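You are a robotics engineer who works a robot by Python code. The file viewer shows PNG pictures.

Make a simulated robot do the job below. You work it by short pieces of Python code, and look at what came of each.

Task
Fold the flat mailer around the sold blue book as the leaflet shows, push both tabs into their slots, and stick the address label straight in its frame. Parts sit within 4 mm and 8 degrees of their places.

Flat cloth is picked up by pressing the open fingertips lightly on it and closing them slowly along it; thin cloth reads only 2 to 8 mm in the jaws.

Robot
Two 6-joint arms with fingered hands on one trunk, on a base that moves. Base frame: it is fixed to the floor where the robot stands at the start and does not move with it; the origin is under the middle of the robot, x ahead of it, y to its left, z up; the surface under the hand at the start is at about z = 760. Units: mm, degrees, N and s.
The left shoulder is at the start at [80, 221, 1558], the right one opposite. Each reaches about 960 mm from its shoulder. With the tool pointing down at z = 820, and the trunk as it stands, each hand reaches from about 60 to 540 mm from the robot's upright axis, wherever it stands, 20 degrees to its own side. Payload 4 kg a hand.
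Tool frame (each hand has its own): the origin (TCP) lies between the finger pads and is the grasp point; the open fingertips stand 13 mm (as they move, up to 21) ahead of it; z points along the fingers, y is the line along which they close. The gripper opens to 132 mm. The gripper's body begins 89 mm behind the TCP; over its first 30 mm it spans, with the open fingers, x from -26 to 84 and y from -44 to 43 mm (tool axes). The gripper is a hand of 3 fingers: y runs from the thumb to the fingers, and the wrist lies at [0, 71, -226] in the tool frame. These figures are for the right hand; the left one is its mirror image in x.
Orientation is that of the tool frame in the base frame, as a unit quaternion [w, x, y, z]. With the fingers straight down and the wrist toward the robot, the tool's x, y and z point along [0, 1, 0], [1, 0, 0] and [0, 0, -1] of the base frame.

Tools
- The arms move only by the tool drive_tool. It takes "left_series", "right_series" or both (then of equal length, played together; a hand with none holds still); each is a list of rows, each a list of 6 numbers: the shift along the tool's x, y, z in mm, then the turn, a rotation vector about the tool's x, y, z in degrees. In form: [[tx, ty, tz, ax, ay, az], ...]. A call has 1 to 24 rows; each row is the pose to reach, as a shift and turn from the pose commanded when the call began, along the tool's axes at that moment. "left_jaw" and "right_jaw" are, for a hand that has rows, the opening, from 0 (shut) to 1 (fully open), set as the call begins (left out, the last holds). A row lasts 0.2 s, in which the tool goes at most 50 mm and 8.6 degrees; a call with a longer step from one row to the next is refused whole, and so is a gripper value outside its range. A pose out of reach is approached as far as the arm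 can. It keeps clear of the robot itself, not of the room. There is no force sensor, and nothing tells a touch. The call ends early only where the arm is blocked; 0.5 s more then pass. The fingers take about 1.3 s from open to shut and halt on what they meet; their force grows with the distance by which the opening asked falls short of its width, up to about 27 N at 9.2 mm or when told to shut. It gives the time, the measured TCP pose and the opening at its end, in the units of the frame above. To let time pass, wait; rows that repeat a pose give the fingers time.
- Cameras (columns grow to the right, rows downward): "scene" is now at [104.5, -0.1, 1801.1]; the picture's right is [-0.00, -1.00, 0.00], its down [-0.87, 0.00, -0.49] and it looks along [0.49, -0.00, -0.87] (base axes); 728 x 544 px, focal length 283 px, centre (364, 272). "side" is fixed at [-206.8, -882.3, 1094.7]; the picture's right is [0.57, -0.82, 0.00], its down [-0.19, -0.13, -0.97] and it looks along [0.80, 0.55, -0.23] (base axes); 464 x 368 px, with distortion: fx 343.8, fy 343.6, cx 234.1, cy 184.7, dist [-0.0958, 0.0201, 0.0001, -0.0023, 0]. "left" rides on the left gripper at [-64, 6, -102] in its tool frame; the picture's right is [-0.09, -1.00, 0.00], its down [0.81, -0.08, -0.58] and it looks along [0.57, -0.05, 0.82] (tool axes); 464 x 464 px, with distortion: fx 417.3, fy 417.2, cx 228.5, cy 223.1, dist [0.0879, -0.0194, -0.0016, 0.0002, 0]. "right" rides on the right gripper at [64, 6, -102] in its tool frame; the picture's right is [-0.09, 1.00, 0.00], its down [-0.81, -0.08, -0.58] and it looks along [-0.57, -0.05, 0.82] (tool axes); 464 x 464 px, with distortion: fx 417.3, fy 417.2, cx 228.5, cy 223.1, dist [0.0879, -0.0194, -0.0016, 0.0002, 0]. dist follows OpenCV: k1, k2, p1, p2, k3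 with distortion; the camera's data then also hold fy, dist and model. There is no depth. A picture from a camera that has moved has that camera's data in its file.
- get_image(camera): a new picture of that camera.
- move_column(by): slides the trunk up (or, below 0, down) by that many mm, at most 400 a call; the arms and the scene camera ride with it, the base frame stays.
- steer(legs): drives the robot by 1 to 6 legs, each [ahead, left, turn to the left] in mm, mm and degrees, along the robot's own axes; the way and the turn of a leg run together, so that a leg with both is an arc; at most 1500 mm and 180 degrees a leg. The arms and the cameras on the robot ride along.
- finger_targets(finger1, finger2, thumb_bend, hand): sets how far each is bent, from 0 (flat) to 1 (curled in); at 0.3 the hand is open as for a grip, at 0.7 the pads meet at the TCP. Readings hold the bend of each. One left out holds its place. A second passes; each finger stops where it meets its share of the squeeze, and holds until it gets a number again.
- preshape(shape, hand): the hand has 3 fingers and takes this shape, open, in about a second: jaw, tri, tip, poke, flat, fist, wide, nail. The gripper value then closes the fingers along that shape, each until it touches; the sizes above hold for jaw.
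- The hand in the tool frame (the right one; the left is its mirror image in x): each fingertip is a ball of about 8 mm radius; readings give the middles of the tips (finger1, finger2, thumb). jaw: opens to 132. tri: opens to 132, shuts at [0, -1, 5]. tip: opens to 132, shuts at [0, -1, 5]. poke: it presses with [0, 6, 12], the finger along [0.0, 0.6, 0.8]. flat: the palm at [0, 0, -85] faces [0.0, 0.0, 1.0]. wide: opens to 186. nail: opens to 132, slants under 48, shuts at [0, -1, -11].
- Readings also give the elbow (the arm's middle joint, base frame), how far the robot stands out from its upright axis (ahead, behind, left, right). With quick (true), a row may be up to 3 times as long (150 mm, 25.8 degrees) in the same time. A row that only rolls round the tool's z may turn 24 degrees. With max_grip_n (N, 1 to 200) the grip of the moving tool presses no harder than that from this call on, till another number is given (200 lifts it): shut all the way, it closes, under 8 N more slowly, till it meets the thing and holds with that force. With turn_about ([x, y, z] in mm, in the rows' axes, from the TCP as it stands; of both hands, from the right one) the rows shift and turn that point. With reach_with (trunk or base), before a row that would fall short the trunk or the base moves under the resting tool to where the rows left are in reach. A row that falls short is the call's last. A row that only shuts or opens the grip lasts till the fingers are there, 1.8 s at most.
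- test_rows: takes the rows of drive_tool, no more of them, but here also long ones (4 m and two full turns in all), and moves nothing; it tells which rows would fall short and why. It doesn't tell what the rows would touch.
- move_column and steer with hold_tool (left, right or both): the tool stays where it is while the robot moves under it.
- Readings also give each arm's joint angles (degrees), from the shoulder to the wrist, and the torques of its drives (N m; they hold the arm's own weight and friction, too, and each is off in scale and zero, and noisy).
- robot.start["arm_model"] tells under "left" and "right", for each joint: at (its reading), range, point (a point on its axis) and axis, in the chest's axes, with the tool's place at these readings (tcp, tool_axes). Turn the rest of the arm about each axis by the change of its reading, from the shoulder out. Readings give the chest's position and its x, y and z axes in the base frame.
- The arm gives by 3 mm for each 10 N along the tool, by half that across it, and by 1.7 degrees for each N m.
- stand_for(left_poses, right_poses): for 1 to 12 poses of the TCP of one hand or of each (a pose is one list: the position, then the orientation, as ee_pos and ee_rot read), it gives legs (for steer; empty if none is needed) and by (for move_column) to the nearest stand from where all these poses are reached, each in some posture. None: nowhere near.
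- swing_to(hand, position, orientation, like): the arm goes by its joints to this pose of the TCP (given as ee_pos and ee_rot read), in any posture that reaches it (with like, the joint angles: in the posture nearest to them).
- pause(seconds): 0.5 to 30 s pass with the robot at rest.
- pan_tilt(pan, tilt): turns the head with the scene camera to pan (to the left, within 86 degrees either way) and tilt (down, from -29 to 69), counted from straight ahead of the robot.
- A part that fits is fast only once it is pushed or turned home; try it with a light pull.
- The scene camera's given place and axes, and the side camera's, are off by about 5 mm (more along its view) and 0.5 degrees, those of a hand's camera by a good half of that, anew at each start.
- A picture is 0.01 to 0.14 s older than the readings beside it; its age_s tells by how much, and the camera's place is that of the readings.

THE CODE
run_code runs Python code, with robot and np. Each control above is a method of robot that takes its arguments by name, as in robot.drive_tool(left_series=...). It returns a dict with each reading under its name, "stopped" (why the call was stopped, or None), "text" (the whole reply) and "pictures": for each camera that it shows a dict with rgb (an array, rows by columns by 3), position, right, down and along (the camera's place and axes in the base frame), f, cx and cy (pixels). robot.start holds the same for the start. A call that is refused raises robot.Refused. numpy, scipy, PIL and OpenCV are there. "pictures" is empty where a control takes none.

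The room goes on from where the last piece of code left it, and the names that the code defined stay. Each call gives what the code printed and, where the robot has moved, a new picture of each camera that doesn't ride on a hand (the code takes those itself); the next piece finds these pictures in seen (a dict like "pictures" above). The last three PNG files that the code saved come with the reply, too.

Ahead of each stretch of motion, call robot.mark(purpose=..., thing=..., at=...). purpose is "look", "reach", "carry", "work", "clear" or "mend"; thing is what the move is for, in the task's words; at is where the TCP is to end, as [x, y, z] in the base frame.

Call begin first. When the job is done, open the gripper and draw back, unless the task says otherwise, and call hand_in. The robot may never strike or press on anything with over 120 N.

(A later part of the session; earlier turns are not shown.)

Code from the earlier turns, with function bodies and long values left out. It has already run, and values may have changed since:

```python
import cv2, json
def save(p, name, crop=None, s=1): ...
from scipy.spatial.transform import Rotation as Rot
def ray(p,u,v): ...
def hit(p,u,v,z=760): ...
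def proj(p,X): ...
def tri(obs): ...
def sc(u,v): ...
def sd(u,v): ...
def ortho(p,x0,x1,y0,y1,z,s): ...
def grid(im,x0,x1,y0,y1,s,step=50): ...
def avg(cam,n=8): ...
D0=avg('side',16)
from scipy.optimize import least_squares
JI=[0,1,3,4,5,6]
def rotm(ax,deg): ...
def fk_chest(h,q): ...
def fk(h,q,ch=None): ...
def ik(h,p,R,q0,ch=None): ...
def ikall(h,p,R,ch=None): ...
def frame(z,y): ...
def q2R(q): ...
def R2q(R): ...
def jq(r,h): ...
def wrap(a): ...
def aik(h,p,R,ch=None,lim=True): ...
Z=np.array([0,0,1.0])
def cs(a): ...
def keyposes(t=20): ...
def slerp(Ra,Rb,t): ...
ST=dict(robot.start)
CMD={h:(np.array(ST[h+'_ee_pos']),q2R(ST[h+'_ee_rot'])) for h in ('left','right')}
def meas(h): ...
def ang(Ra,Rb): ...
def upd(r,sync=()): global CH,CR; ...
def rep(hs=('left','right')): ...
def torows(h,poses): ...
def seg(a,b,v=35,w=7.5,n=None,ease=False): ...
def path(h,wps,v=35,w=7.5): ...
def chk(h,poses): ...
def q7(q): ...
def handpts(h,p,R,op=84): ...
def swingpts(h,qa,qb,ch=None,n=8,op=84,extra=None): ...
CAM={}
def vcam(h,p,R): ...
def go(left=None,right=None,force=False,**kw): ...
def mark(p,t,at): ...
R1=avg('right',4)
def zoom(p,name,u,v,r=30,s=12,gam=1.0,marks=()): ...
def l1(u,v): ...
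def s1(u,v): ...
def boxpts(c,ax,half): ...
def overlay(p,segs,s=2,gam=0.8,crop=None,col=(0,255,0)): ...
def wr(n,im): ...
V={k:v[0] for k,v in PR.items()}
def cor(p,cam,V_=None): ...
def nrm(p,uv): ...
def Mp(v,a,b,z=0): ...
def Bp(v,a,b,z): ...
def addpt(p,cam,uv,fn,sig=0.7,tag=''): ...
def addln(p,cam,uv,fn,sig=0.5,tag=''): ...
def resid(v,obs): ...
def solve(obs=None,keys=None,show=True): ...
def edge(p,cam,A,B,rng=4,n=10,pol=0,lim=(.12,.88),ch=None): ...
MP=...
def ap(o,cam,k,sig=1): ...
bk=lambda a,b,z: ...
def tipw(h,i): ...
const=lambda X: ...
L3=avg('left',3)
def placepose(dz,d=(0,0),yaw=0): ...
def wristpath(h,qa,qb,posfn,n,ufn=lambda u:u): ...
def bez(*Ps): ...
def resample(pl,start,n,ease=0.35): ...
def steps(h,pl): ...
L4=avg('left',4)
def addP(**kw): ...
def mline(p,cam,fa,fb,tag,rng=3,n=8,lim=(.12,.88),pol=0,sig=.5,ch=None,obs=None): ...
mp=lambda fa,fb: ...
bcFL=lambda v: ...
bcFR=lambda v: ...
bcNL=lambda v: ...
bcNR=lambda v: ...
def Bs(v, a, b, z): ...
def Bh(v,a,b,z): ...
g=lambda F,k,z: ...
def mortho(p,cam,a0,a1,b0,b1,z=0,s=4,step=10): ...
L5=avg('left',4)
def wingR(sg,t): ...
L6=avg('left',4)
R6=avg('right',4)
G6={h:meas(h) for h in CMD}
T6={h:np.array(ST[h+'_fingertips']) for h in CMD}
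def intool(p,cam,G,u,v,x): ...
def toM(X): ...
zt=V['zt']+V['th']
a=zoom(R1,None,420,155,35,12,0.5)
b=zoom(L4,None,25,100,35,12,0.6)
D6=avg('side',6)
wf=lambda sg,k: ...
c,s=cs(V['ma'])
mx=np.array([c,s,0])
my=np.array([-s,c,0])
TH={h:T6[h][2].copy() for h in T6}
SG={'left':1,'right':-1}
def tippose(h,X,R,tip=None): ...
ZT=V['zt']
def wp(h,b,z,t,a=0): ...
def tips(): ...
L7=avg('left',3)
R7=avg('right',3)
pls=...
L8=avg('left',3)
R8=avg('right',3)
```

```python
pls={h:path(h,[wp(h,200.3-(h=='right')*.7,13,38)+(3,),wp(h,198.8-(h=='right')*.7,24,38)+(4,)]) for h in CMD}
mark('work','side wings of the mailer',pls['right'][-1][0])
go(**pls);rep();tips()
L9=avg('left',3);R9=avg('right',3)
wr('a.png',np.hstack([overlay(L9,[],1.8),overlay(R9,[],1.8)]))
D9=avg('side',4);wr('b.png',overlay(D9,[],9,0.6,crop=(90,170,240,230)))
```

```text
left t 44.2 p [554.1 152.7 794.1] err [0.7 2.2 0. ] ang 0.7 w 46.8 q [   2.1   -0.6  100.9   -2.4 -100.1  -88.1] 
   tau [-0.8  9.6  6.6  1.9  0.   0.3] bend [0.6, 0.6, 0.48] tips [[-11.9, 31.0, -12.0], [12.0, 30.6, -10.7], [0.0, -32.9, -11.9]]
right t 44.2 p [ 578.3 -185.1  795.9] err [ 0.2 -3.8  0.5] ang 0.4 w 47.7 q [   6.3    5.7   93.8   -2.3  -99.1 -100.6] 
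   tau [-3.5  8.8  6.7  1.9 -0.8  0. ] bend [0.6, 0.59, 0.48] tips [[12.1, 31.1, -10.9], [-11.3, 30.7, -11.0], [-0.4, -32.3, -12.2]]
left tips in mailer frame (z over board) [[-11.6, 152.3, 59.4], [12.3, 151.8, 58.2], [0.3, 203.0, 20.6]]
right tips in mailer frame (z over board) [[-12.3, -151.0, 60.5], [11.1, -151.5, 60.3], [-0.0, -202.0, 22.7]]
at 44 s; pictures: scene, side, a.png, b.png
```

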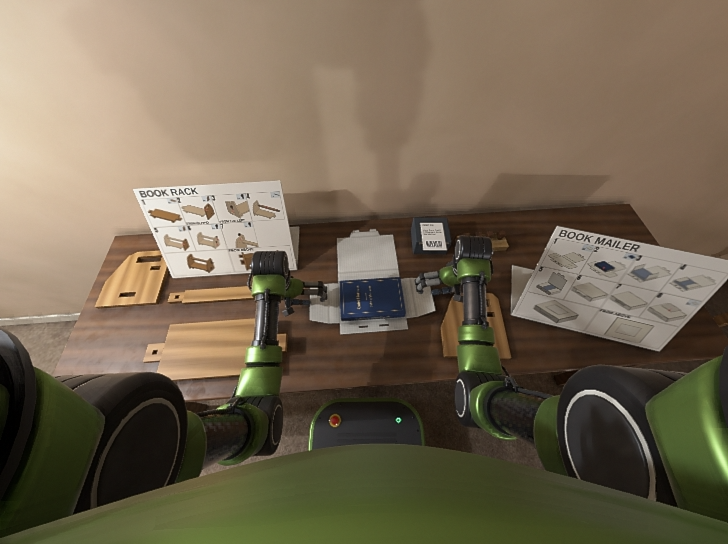

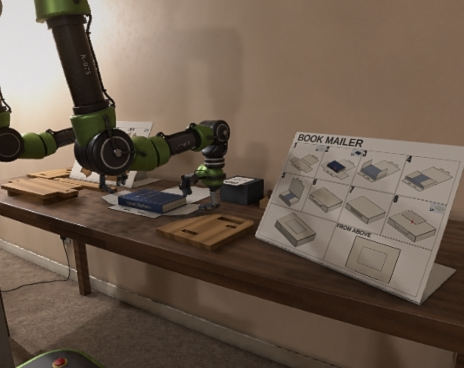

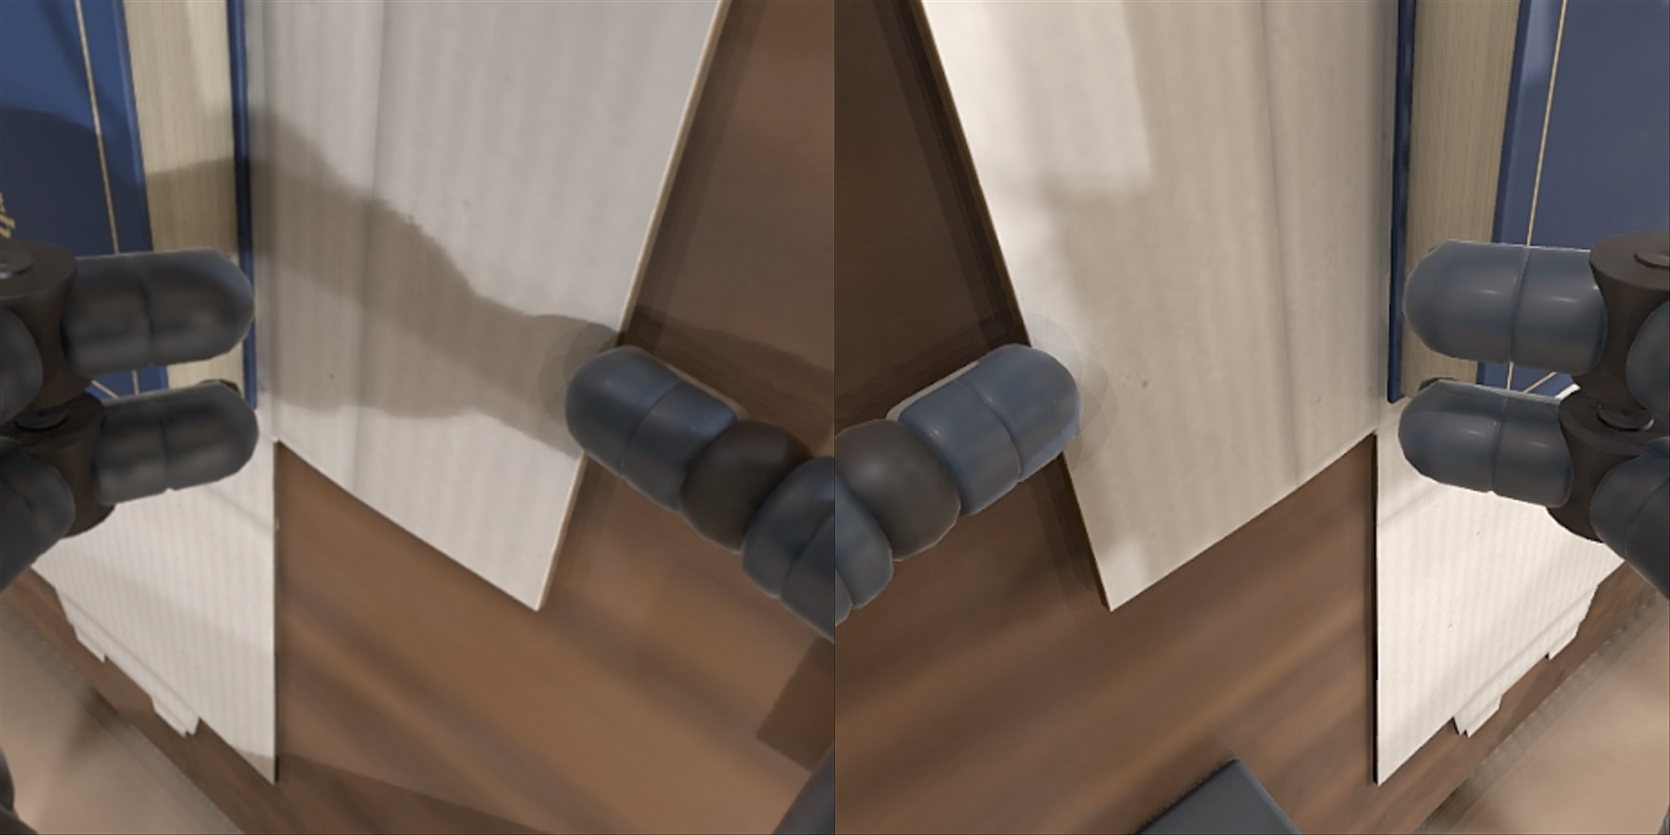

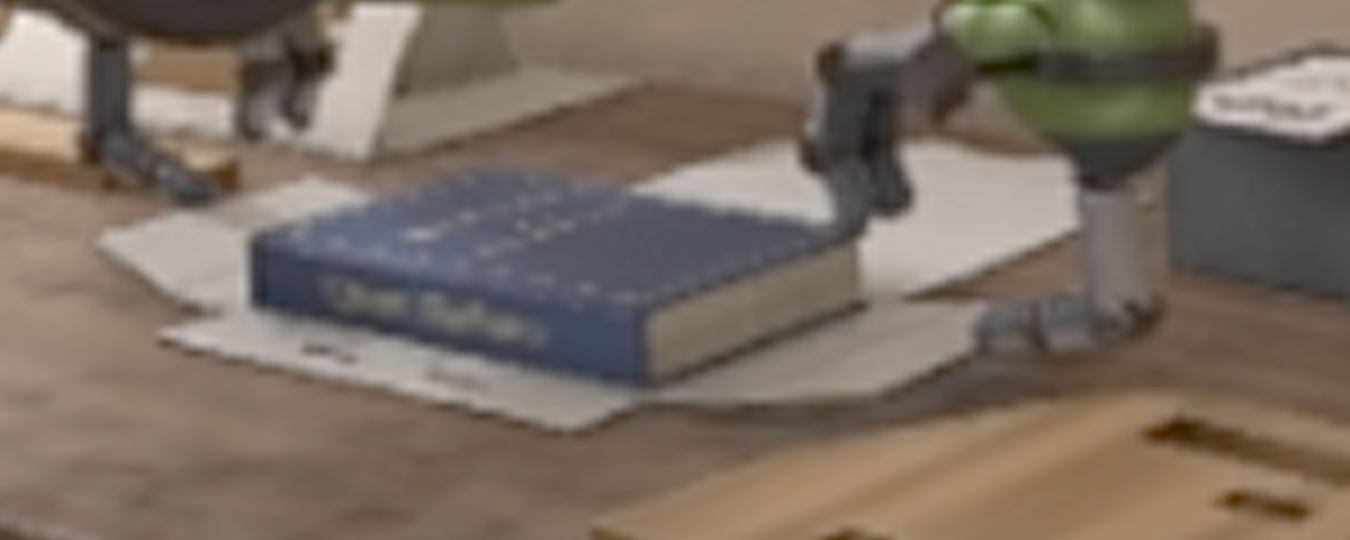

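```python
def wsz(h,s,z,t,a=0): return wp(h,105.5+s,z+V['th'],t,a)
def arcp(h,th,ov,t):
    c,s=cs(th);r=92.7-ov;return wsz(h,r*c+5.6+0.7*s,r*s+6-0.7*s,t)
ths=np.r_[14,np.linspace(21,86,10),91,94]
pls={h:[arcp(h,th,np.interp(th,[10,40,90],[3.8,3,2.5]),38) for th in ths] for h in CMD}
print([ (pls[h][0][0]-CMD[h][0]) for h in pls])
assert all(chk(h,pls[h]) for h in pls)
mark('work','side wings of the mailer',pls['right'][-1][0])
go(**pls);rep();tips()
L9=avg('left',3);R9=avg('right',3)
wr('a.png',np.hstack([overlay(L9,[],1.8),overlay(R9,[],1.8)]))
D9=avg('side',4);wr('b.png',overlay(D9,[],9,0.6,crop=(90,140,240,230)))
```

```text
[array([ 0.1, -1.2,  5.5]), array([-0. ,  0.5,  5.5])]
left 13 rows; end q [ -11.7    3.6  108.8   -2.  -113.   -74.9] bad []
right 13 rows; end q [  -6.9    6.3  105.7   -2.2 -112.1  -88.1] bad []
left t 47.3 p [560.3  58.6 868.9] err [0.  1.2 1.5] ang 0.3 w 45.3 q [ -11.8    3.5  108.5   -2.2 -112.4  -74.7] 
   tau [1.5 9.3 6.5 0.4 0.2 0.4] bend [0.6, 0.6, 0.48] tips [[-11.9, 31.0, -12.0], [12.0, 30.6, -10.7], [0.4, -32.4, -11.9]]
right t 47.3 p [571.9 -88.7 868.4] err [ 0.6  0.2 -0.4] ang 0.3 w 46.2 q [  -6.7    6.4  105.3   -2.  -111.8  -88.1] 
   tau [-0.3 11.2  7.2  0.2 -0.1  0.1] bend [0.6, 0.59, 0.48] tips [[12.1, 31.1, -10.9], [-11.3, 30.7, -11.0], [0.2, -31.5, -12.3]]
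left tips in mailer frame (z over board) [[-12.3, 58.2, 134.3], [11.6, 57.8, 133.1], [-0.1, 108.2, 95.4]]
right tips in mailer frame (z over board) [[-11.6, -54.7, 133.2], [11.8, -55.1, 133.0], [0.1, -104.7, 95.5]]
at 47 s; pictures: scene, side, a.png, b.png
```

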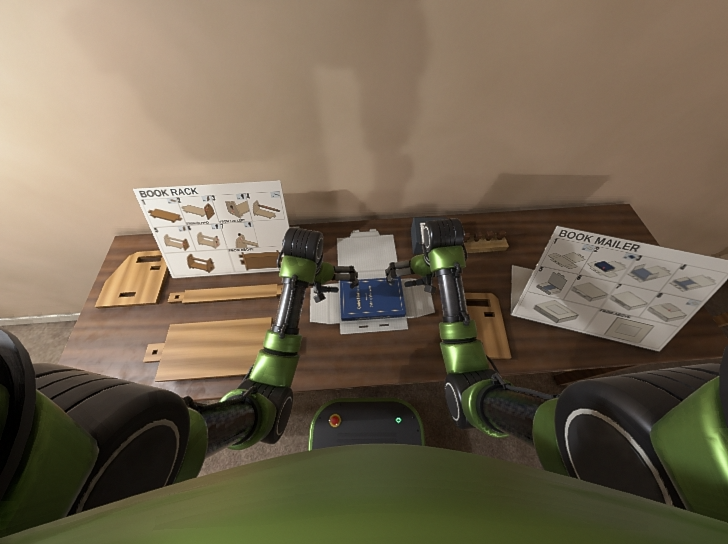

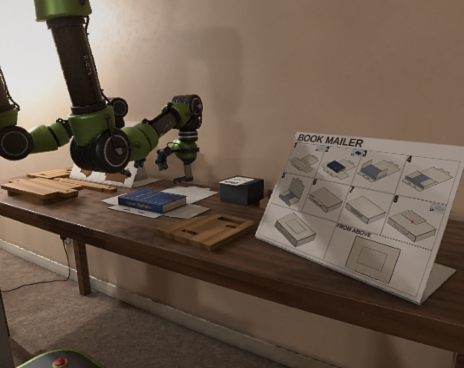

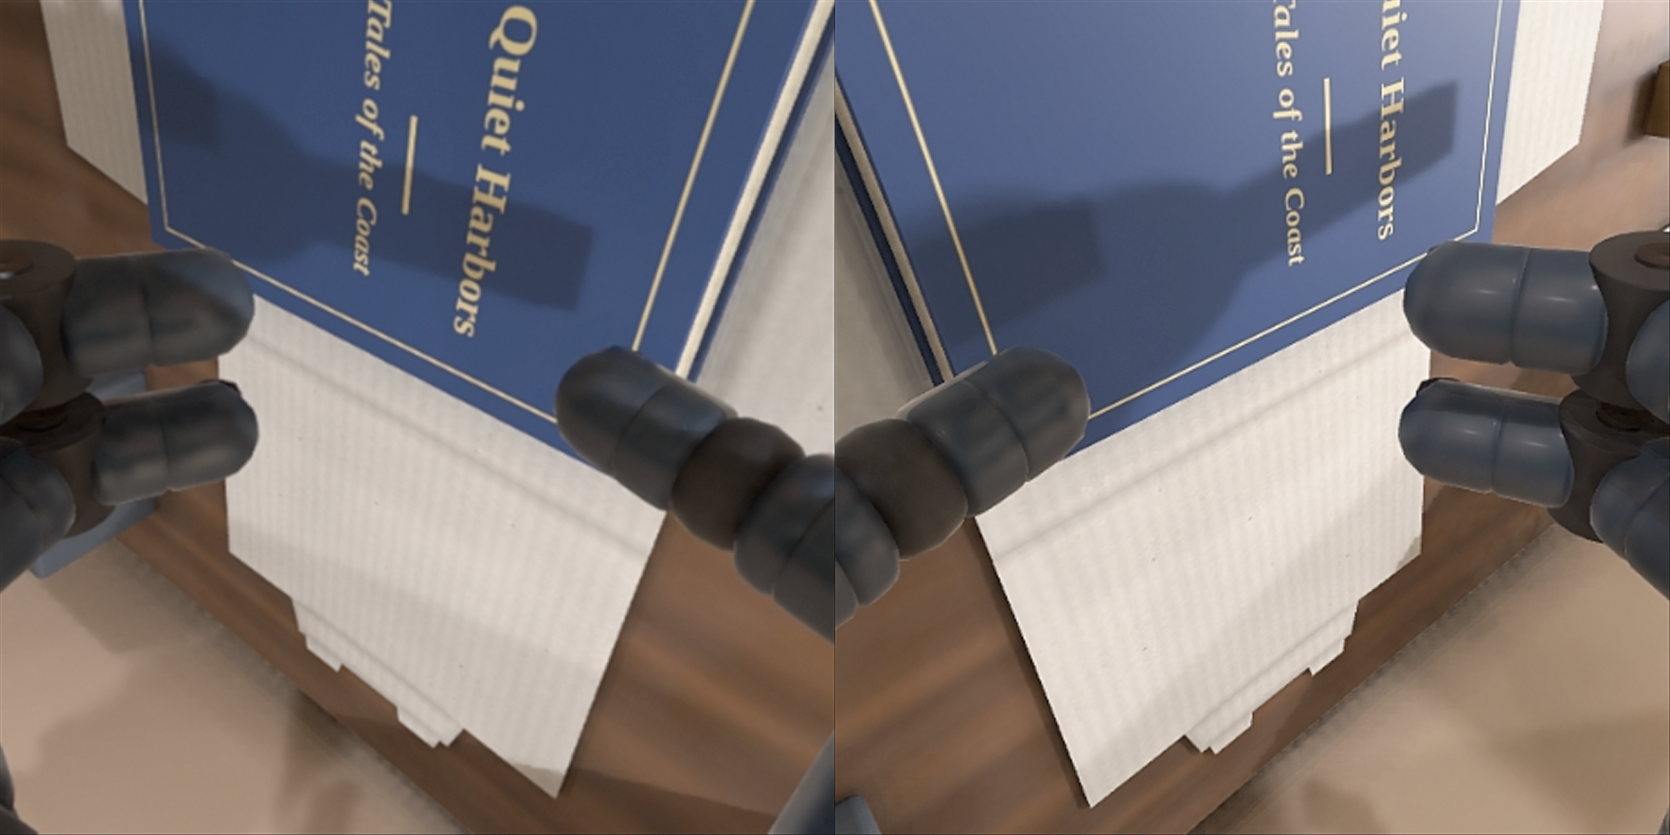

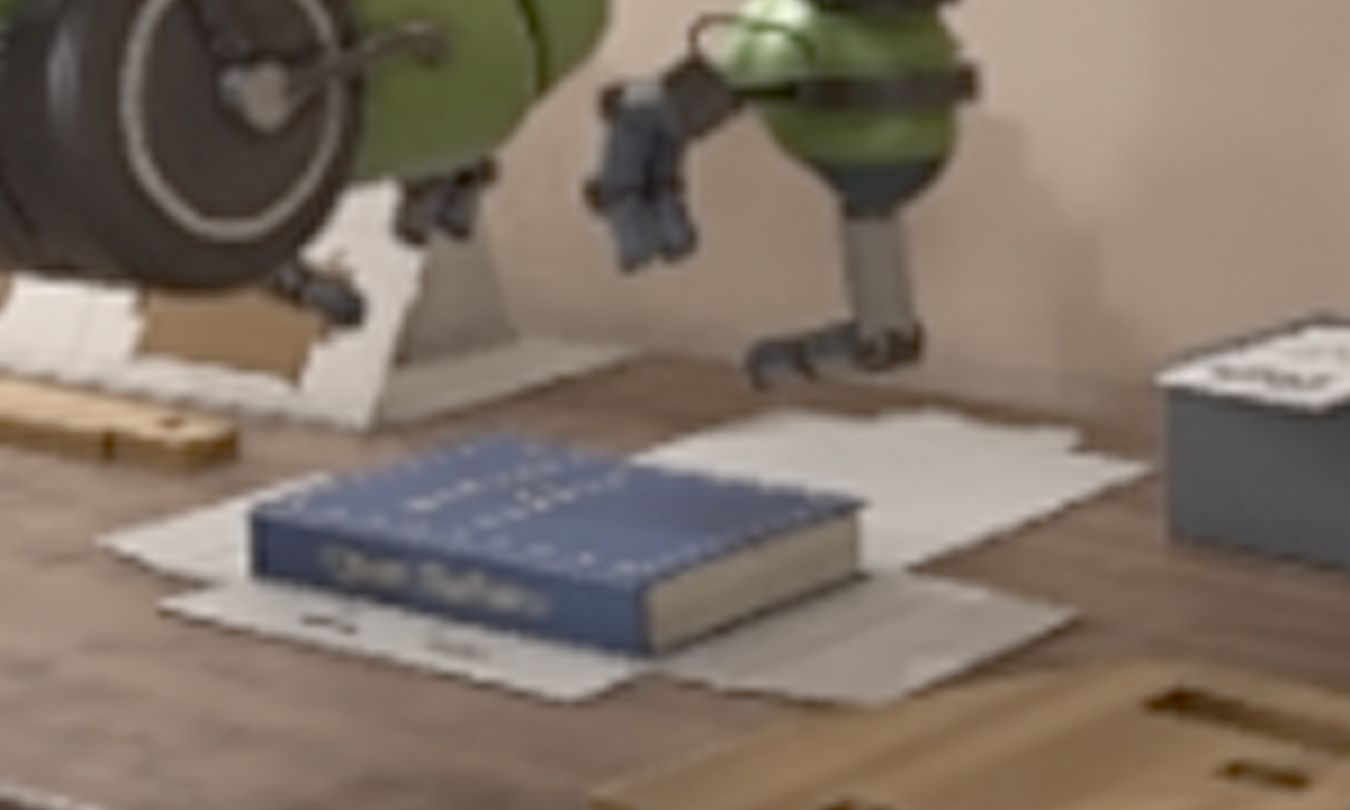

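```python
zt=V['zt']+V['th']
cl,cr=cor(L9,'left'),cor(R9,'right')
print('R wing far corner',toM(hit(cl,66/1.8,148/1.8,zt)),'L wing far corner',toM(hit(cr,(1581-835)/1.8,142/1.8,zt)))
print('lid L',toM(tri([(cl,557/1.8,797/1.8),(cr,(1421-835)/1.8,552/1.8)])[0]),'lid R',toM(tri([(cl,230/1.8,552/1.8),(cr,(1091-835)/1.8,807/1.8)])[0]))
print('gold',toM(hit(cl,167/1.8,229/1.8,zt+29.3)),toM(hit(cr,(1477-835)/1.8,229/1.8,zt+29.3)))
for nm,p,h,uv in (('L7',L7,'left',(507,596)),('L8',L8,'left',(535,612)),('R7',R7,'right',(1141-835,594)),('R8',R8,'right',(1108-835,613))):
    print(nm,toM(hit(cor(p,h),uv[0]/1.8,uv[1]/1.8,zt)))
d0=overlay(D0,[],12,0.6,crop=(95,185,215,225));d1=overlay(D9,[],12,0.6,crop=(95,185,215,225))
wr('a.png',np.vstack([d0,d1]))
```

```text
R wing far corner [  60.  -201.3    0. ] L wing far corner [ 58.  199.8   0. ]
lid L [257.4 105.1   0.3] lid R [ 258.6 -103.6    0.7]
gold [ 54.5 -91.9  29.3] [54.8 90.2 29.3]
L7 [ 57.9 198.6   0. ]
L8 [ 58.1 197.5   0. ]
R7 [  57.9 -198.     0. ]
R8 [  58.1 -196.4    0. ]
at 47 s; pictures: a.png
```

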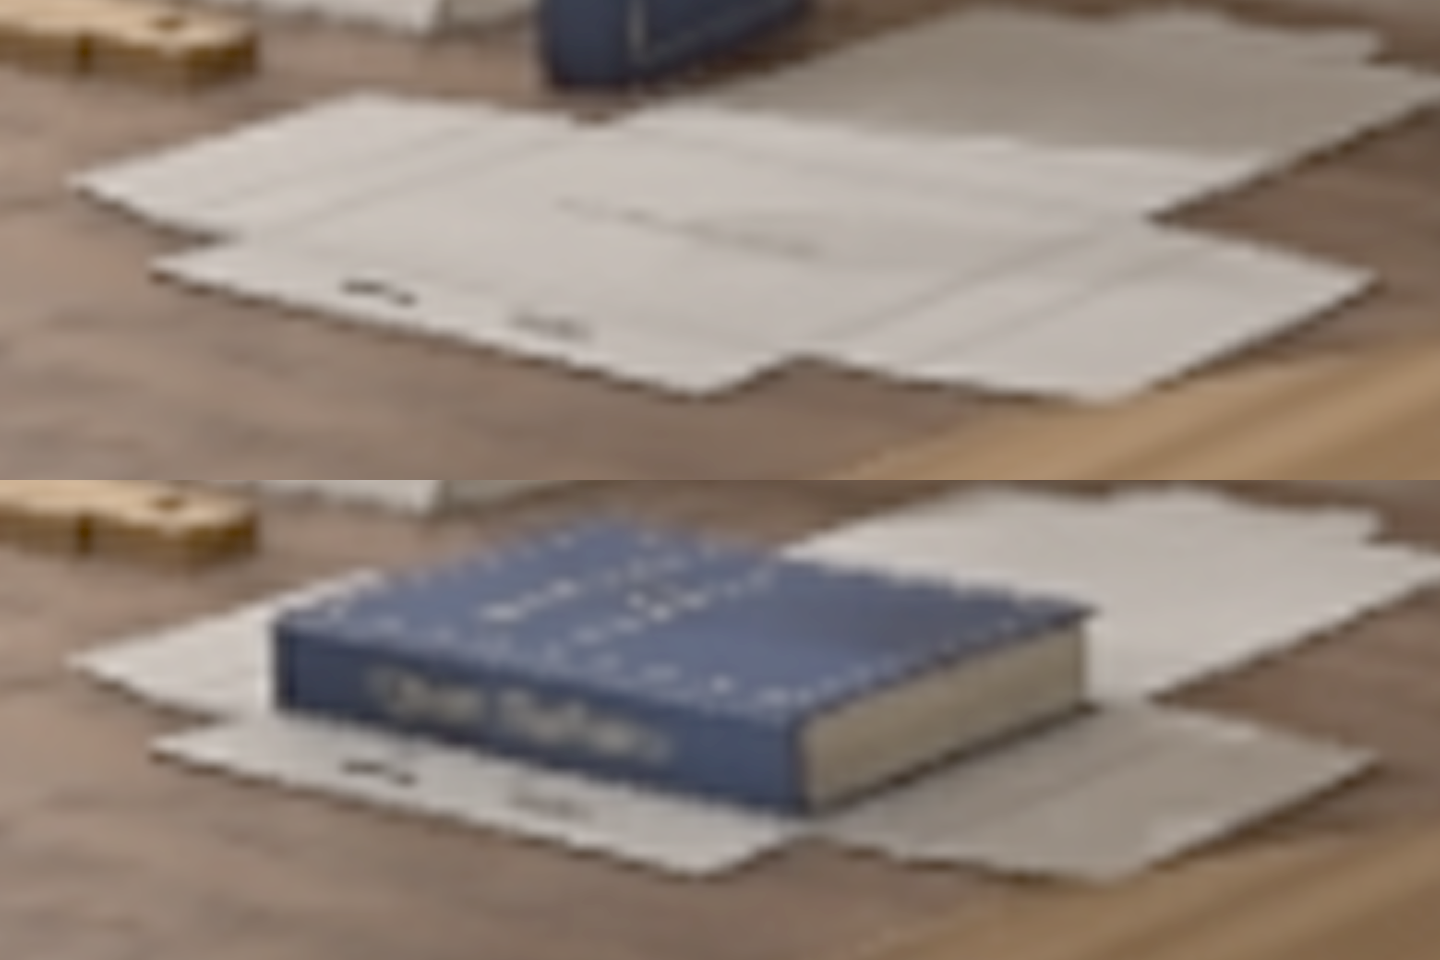

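```python
def refit(p,cam,feats,rot=0.15):
    # feats: list of (kind,uv,X or (A,B)); returns shift of the camera that fits the model
    q=cor(p,cam);Rc=np.stack([q['right'],q['down'],q['along']])
    def f(x):
        R=Rc@Rot.from_rotvec(np.radians(x[3:])).as_matrix().T;o=q['position']+x[:3];out=[x[3:]/rot,x[:3]/3]
        for kind,uv,X in feats:
            n=nrm(p,uv)
            if kind=='pt': c=R@(X-o);out.append((c[:2]/c[2]-n[0,:2])*q['f']/0.6)
            else: m=np.cross(R@(X[0]-o),R@(X[1]-o));out.append(n@m/np.hypot(m[0],m[1])*q['f']/0.6)
        return np.concatenate(out)
    s=least_squares(f,np.zeros(6),loss='soft_l1');return s.x,np.abs(s.fun[6:]).max()
for nm,p,h,uv,uvl in (('L7',L7,'left',(507,596),(237,797)),('L8',L8,'left',(535,612),(246,808)),('R7',R7,'right',(1141-835,594),(1420-835,801)),('R8',R8,'right',(1108-835,613),(1408-835,813))):
    k='L' if h=='left' else 'R';A,B_=MP['w'+k+'n'](V),MP['w'+k+'f'](V);C=(bcFL if k=='L' else bcFR)(V)
    ft=[('pt',np.array(uv)/1.8,B_),('pt',np.array(uvl)/1.8,MP['lid'+k](V)),('ln',edge(p,h,A,B_,7,4,0,(.25,.42)),(A,B_)),('ln',edge(p,h,A,B_,7,3,0,(.8,.95)),(A,B_)),('ln',edge(p,h,C,MP['lid'+k](V),5,5,0,(.3,.9)),(C,MP['lid'+k](V)))]
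    x,e=refit(p,h,ft)
    Rc=np.stack([p['right'],p['down'],p['along']],1);Rt=Rc@CAM[h]['R'].T;pt=p['position']-Rt@CAM[h]['t']
    print(nm,x.round(2),'res %.1f'%e,'thumb',toM(pt+x[:3]+Rt@np.array([0,-32,-12.1])))
# the raised state, rebuilt from its printed pose
for h,pt,uv,uv2 in (('left',[554.1,152.7,794.1],(540,610),(275,440)),('right',[578.3,-185.1,795.9],(1112-835,609),(1376-835,433))):
    Rt=wingR(SG[h],38);q=cor(vcam(h,pt,Rt),h)
    for w in (uv,uv2):
        o,d=ray(q,w[0]/1.8,w[1]/1.8);a0=58.1 if w is uv else 71
        X=o+d*(a0-toM(o)[0])/(d@mx);print(h,toM(X),'thumb',toM(pt+Rt@np.array([0,-32.3,-12.1])))
```

```text
L7 [-0.3 -0.2  0.1 -0.  -0.1  0.1] res 1.2 thumb [ -3.1 209.6   7.3]
L8 [ 1.4  0.5 -1.6  0.  -0.1  0.1] res 1.2 thumb [ -2.  202.6   6.9]
R7 [-0.4 -0.4  0.8  0.   0.   0.1] res 1.3 thumb [   0.9 -211.2    7.1]
R8 [ 0.1 -1.5  0.3 -0.   0.  -0. ] res 1.7 thumb [   1.  -203.4    7.6]
left [ 58.1 198.9  14.4] thumb [  0.3 202.6  20.7]
left [ 71.  108.9   2.1] thumb [  0.3 202.6  20.7]
right [  58.1 -194.5   14.2] thumb [  -0.3 -201.9   22.5]
right [  71.  -103.     0.2] thumb [  -0.3 -201.9   22.5]
at 47 s; pictures: none, as the robot has not moved
```

```python
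def hands(name='a.png',n=2):
    global LP,RP
    LP=avg('left',n);RP=avg('right',n)
    wr(name,np.hstack([overlay(LP,[],1.8),overlay(RP,[],1.8)]))
def side(name='b.png',crop=(90,140,240,230),s=9):
    global DP
    DP=avg('side',4);wr(name,overlay(DP,[],s,0.6,crop=crop))
def toolpose(p,h):
    Rc=np.stack([p['right'],p['down'],p['along']],1);Rt=Rc@CAM[h]['R'].T;return p['position']-Rt@CAM[h]['t'],Rt
def cornerat(p,uv,w=12):
    g=cv2.GaussianBlur(p['rgb'].mean(2).astype(np.float32),(0,0),0.8);u,v=int(uv[0]),int(uv[1])
    m=np.zeros(g.shape,np.uint8);m[max(0,v-w):v+w,max(0,u-w):u+w]=255
    c=cv2.goodFeaturesToTrack(g,1,0.01,3,mask=m,blockSize=5)
    return cv2.cornerSubPix(g,c,(4,4),(-1,-1),(3,30,0.01))[0,0]
def on_a(p,h,uv,a0):
    o,d=ray(cor(p,h),*uv);return toM(o+d*(a0-toM(o)[0])/(d@mx))
def edgeoff():
    for h,p,uv in (('left',LP,(298,339)),('right',RP,(152,339))):
        c=cornerat(p,uv,22);X=on_a(p,h,c,58.1);pt,Rt=toolpose(p,h);T_=toM(pt+Rt@np.array([0,-32.3,-12.1]))
        print(h,'px',c,'edge',X,'thumb-edge (out,up)',np.array([SG[h]*(T_[1]-X[1]),T_[2]-X[2]]),'tau',np.array(ST[h+'_joint torques'])[JI],'err',meas(h)[0]-CMD[h][0])
pls={}
for h in CMD:
    a=CMD[h];b=wp(h,209,16,38)
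    pls[h]=[(bez(a[0],a[0]+SG[h]*my*70,b[0]+Z*45,b[0])(u),b[1]) for u in (0.1,0.25,0.42,0.6,0.76,0.9,1)]+[wp(h,208.5,10.5,38),wp(h,208,8.3,38),wp(h,204,8.2,38),wp(h,200.5,8.2,38),wp(h,198.3,8.2,38)]
mark('mend','side wings of the mailer',pls['right'][-1][0])
go(**pls);hands();edgeoff()
pls={h:[wp(h,198.6,11,38)]+[arcp(h,th,4.3,38) for th in (4,8,12,16,20)] for h in CMD}
mark('work','side wings of the mailer',pls['right'][-1][0])
go(**pls);hands('b.png');edgeoff();side('c.png')
```

```text
left px [300.3 341.2] edge [ 58.1 198.   -0. ] thumb-edge (out,up) [3.7 8. ] tau [-1.1  8.4  5.3  2.  -0.1  0.3] err [-1.4  2.   0.8]
right px [148.5 342.5] edge [  58.1 -198.     0. ] thumb-edge (out,up) [4.3 7. ] tau [-4.   9.3  6.2  1.9 -0.1  0.3] err [ 1.7 -2.7  0.4]
left px [288.2 340.3] edge [ 58.1 193.   34.1] thumb-edge (out,up) [6.6 3.6] tau [-1.  10.2  6.4  2.5  0.3  0.3] err [-0.8  3.4  1.8]
right px [161.4 339.6] edge [  58.1 -190.    33.4] thumb-edge (out,up) [8.4 4.6] tau [-4.7  8.2  5.7  2.4 -0.9  0.1] err [-0.5 -2.6  1.4]
at 52 s; pictures: scene, side, a.png, b.png, c.png
```

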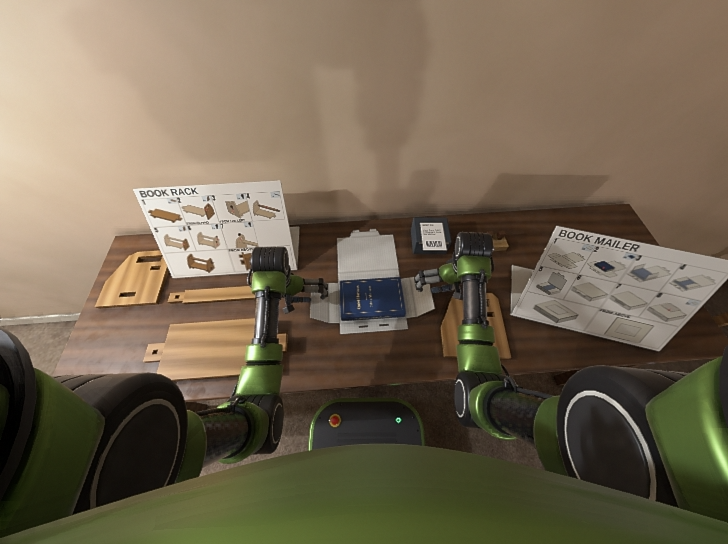

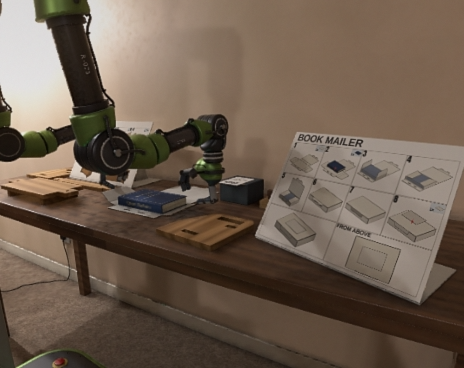

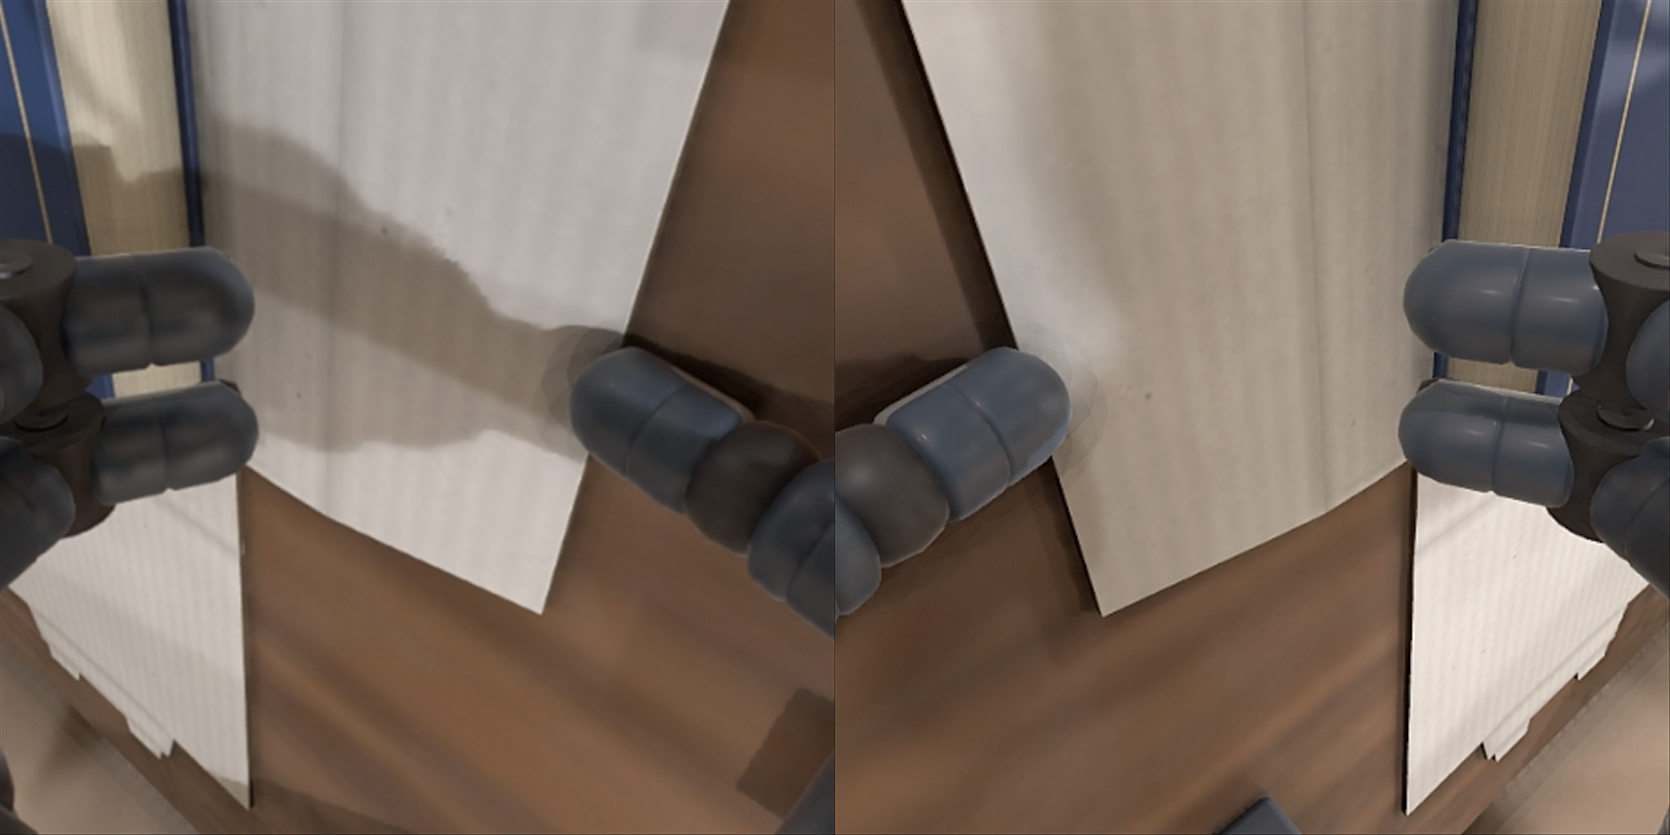

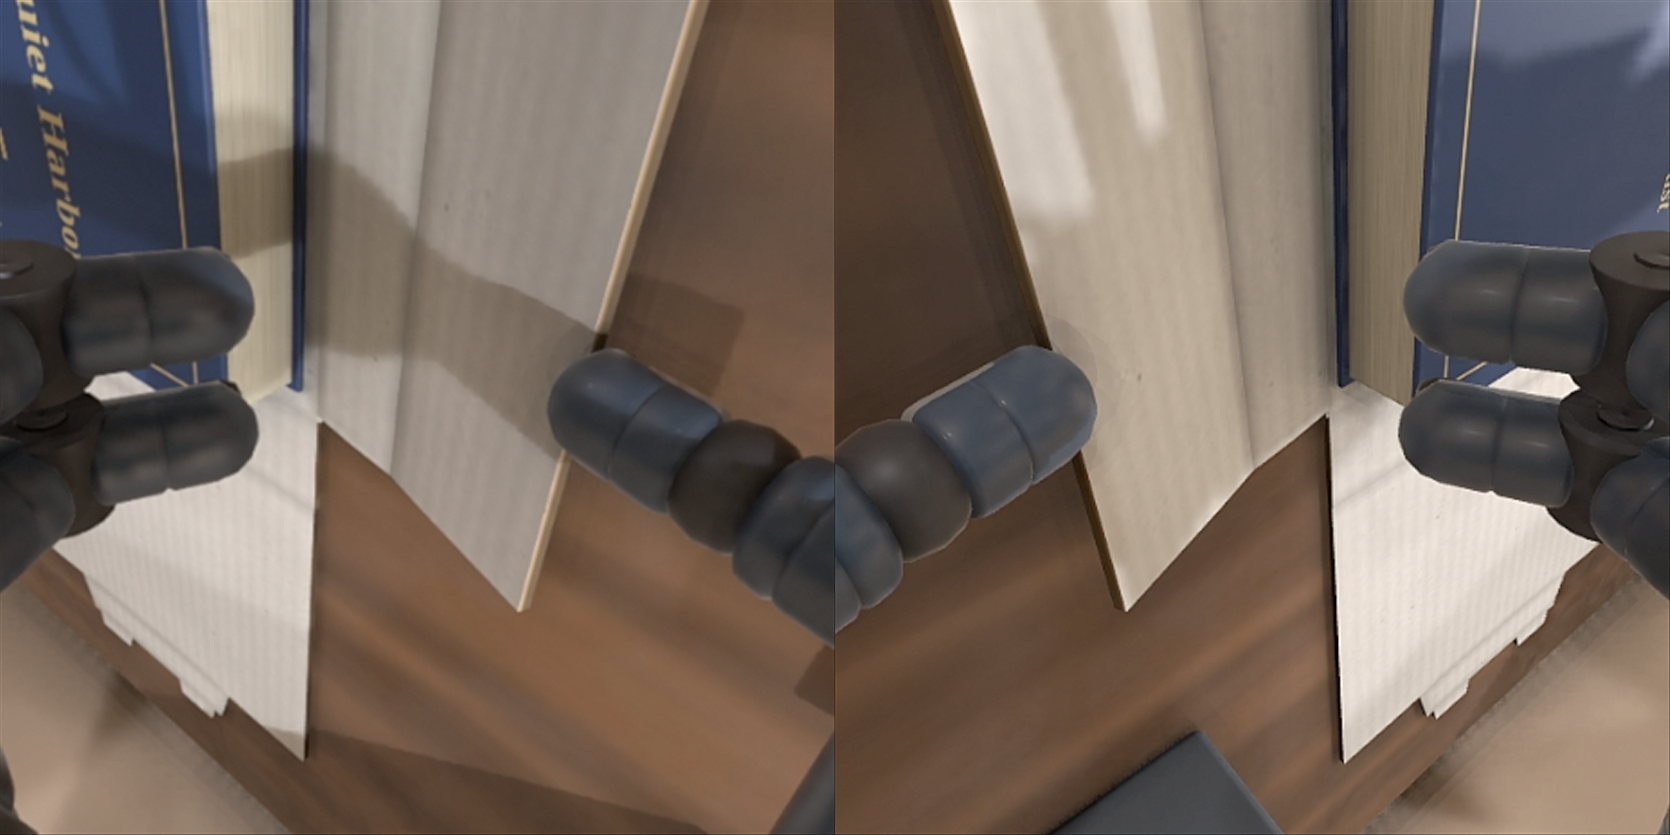

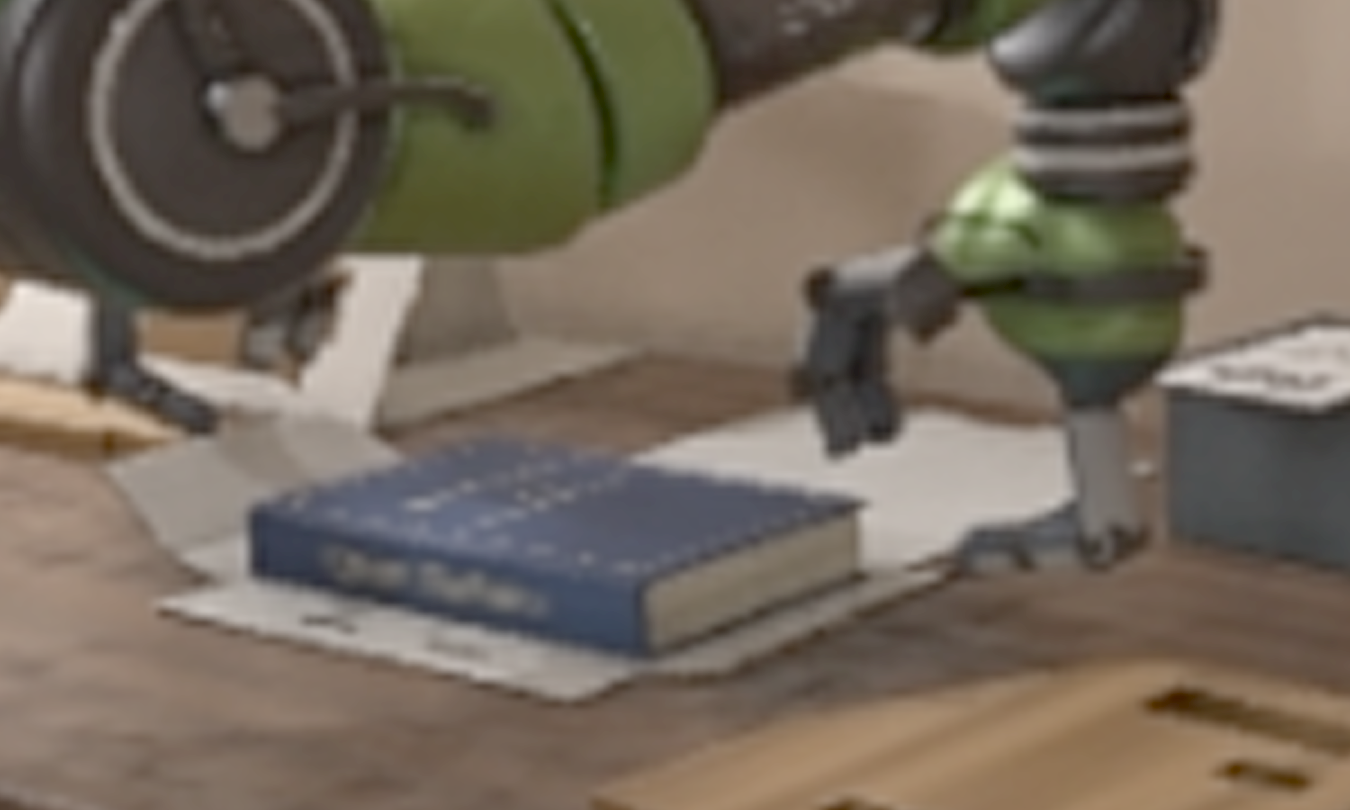

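```python
for h,p,uv,uv0 in (('left',LP,(390/1.8,472/1.8),(320/1.8,421/1.8)),('right',RP,(419/1.8,468/1.8),(492/1.8,415/1.8))):
    print(h,'flap crease',on_a(p,h,uv,71),'base crease',on_a(p,h,uv0,71))
rep()
pls={h:[arcp(h,th,ov,38) for th,ov in ((24,4.8),(28,5.4),(32,6))] for h in CMD}
mark('work','side wings of the mailer',pls['right'][-1][0])
go(**pls);hands('a.png');edgeoff();side('b.png');rep()
```

```text
left flap crease [ 71.  138.1   5.7] base crease [ 71.  108.7   2. ]
right flap crease [  71.  -135.9    4.4] base crease [  71.  -105.8    0.6]
left t 52.2 p [553.  149.5 810. ] err [-0.8  3.4  1.8] ang 0.7 w 45.4 q [   1.4   -0.2  103.    -2.7 -102.8  -87.6] 
   tau [-1.  10.2  6.4  2.5  0.3  0.3] bend [0.6, 0.6, 0.48] tips [[-11.9, 31.0, -12.0], [12.0, 30.6, -10.7], [-0.5, -30.5, -12.6]]
right t 52.2 p [ 577.4 -180.2  810.9] err [-0.5 -2.6  1.4] ang 0.7 w 45.5 q [   5.6    5.7   96.5   -2.5 -101.6 -100.1] 
   tau [-4.7  8.2  5.7  2.4 -0.9  0.1] bend [0.6, 0.59, 0.48] tips [[12.1, 31.1, -10.9], [-11.3, 30.7, -11.0], [0.1, -30.0, -12.4]]
left px [286.6 336.7] edge [ 58.1 181.2  46.3] thumb-edge (out,up) [8.2 5.6] tau [-1.4  9.4  5.6  2.   0.8  0.5] err [ 0.5  3.4 -0.2]
right px [160.9 337.6] edge [  58.1 -179.8   47.7] thumb-edge (out,up) [8.6 5.1] tau [-3.1  9.8  6.2  1.7 -0.2  0.2] err [ 0.9 -3.2  1.4]
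left t 53.5 p [554.9 140.1 823.5] err [ 0.5  3.4 -0.2] ang 0.7 w 44.2 q [  -0.1    0.2  105.    -2.7 -105.3  -86.2] 
   tau [-1.4  9.4  5.6  2.   0.8  0.5] bend [0.6, 0.6, 0.48] tips [[-11.9, 31.0, -12.0], [12.0, 30.6, -10.7], [0.3, -29.9, -12.6]]
right t 53.5 p [ 578.1 -171.4  826.5] err [ 0.9 -3.2  1.4] ang 0.6 w 45.2 q [   4.3    5.9   98.7   -2.5 -104.3  -98.9] 
   tau [-3.1  9.8  6.2  1.7 -0.2  0.2] bend [0.6, 0.59, 0.48] tips [[12.1, 31.1, -10.9], [-11.3, 30.7, -11.0], [-0.3, -30.8, -12.1]]
at 54 s; pictures: scene, side, a.png, b.png
```

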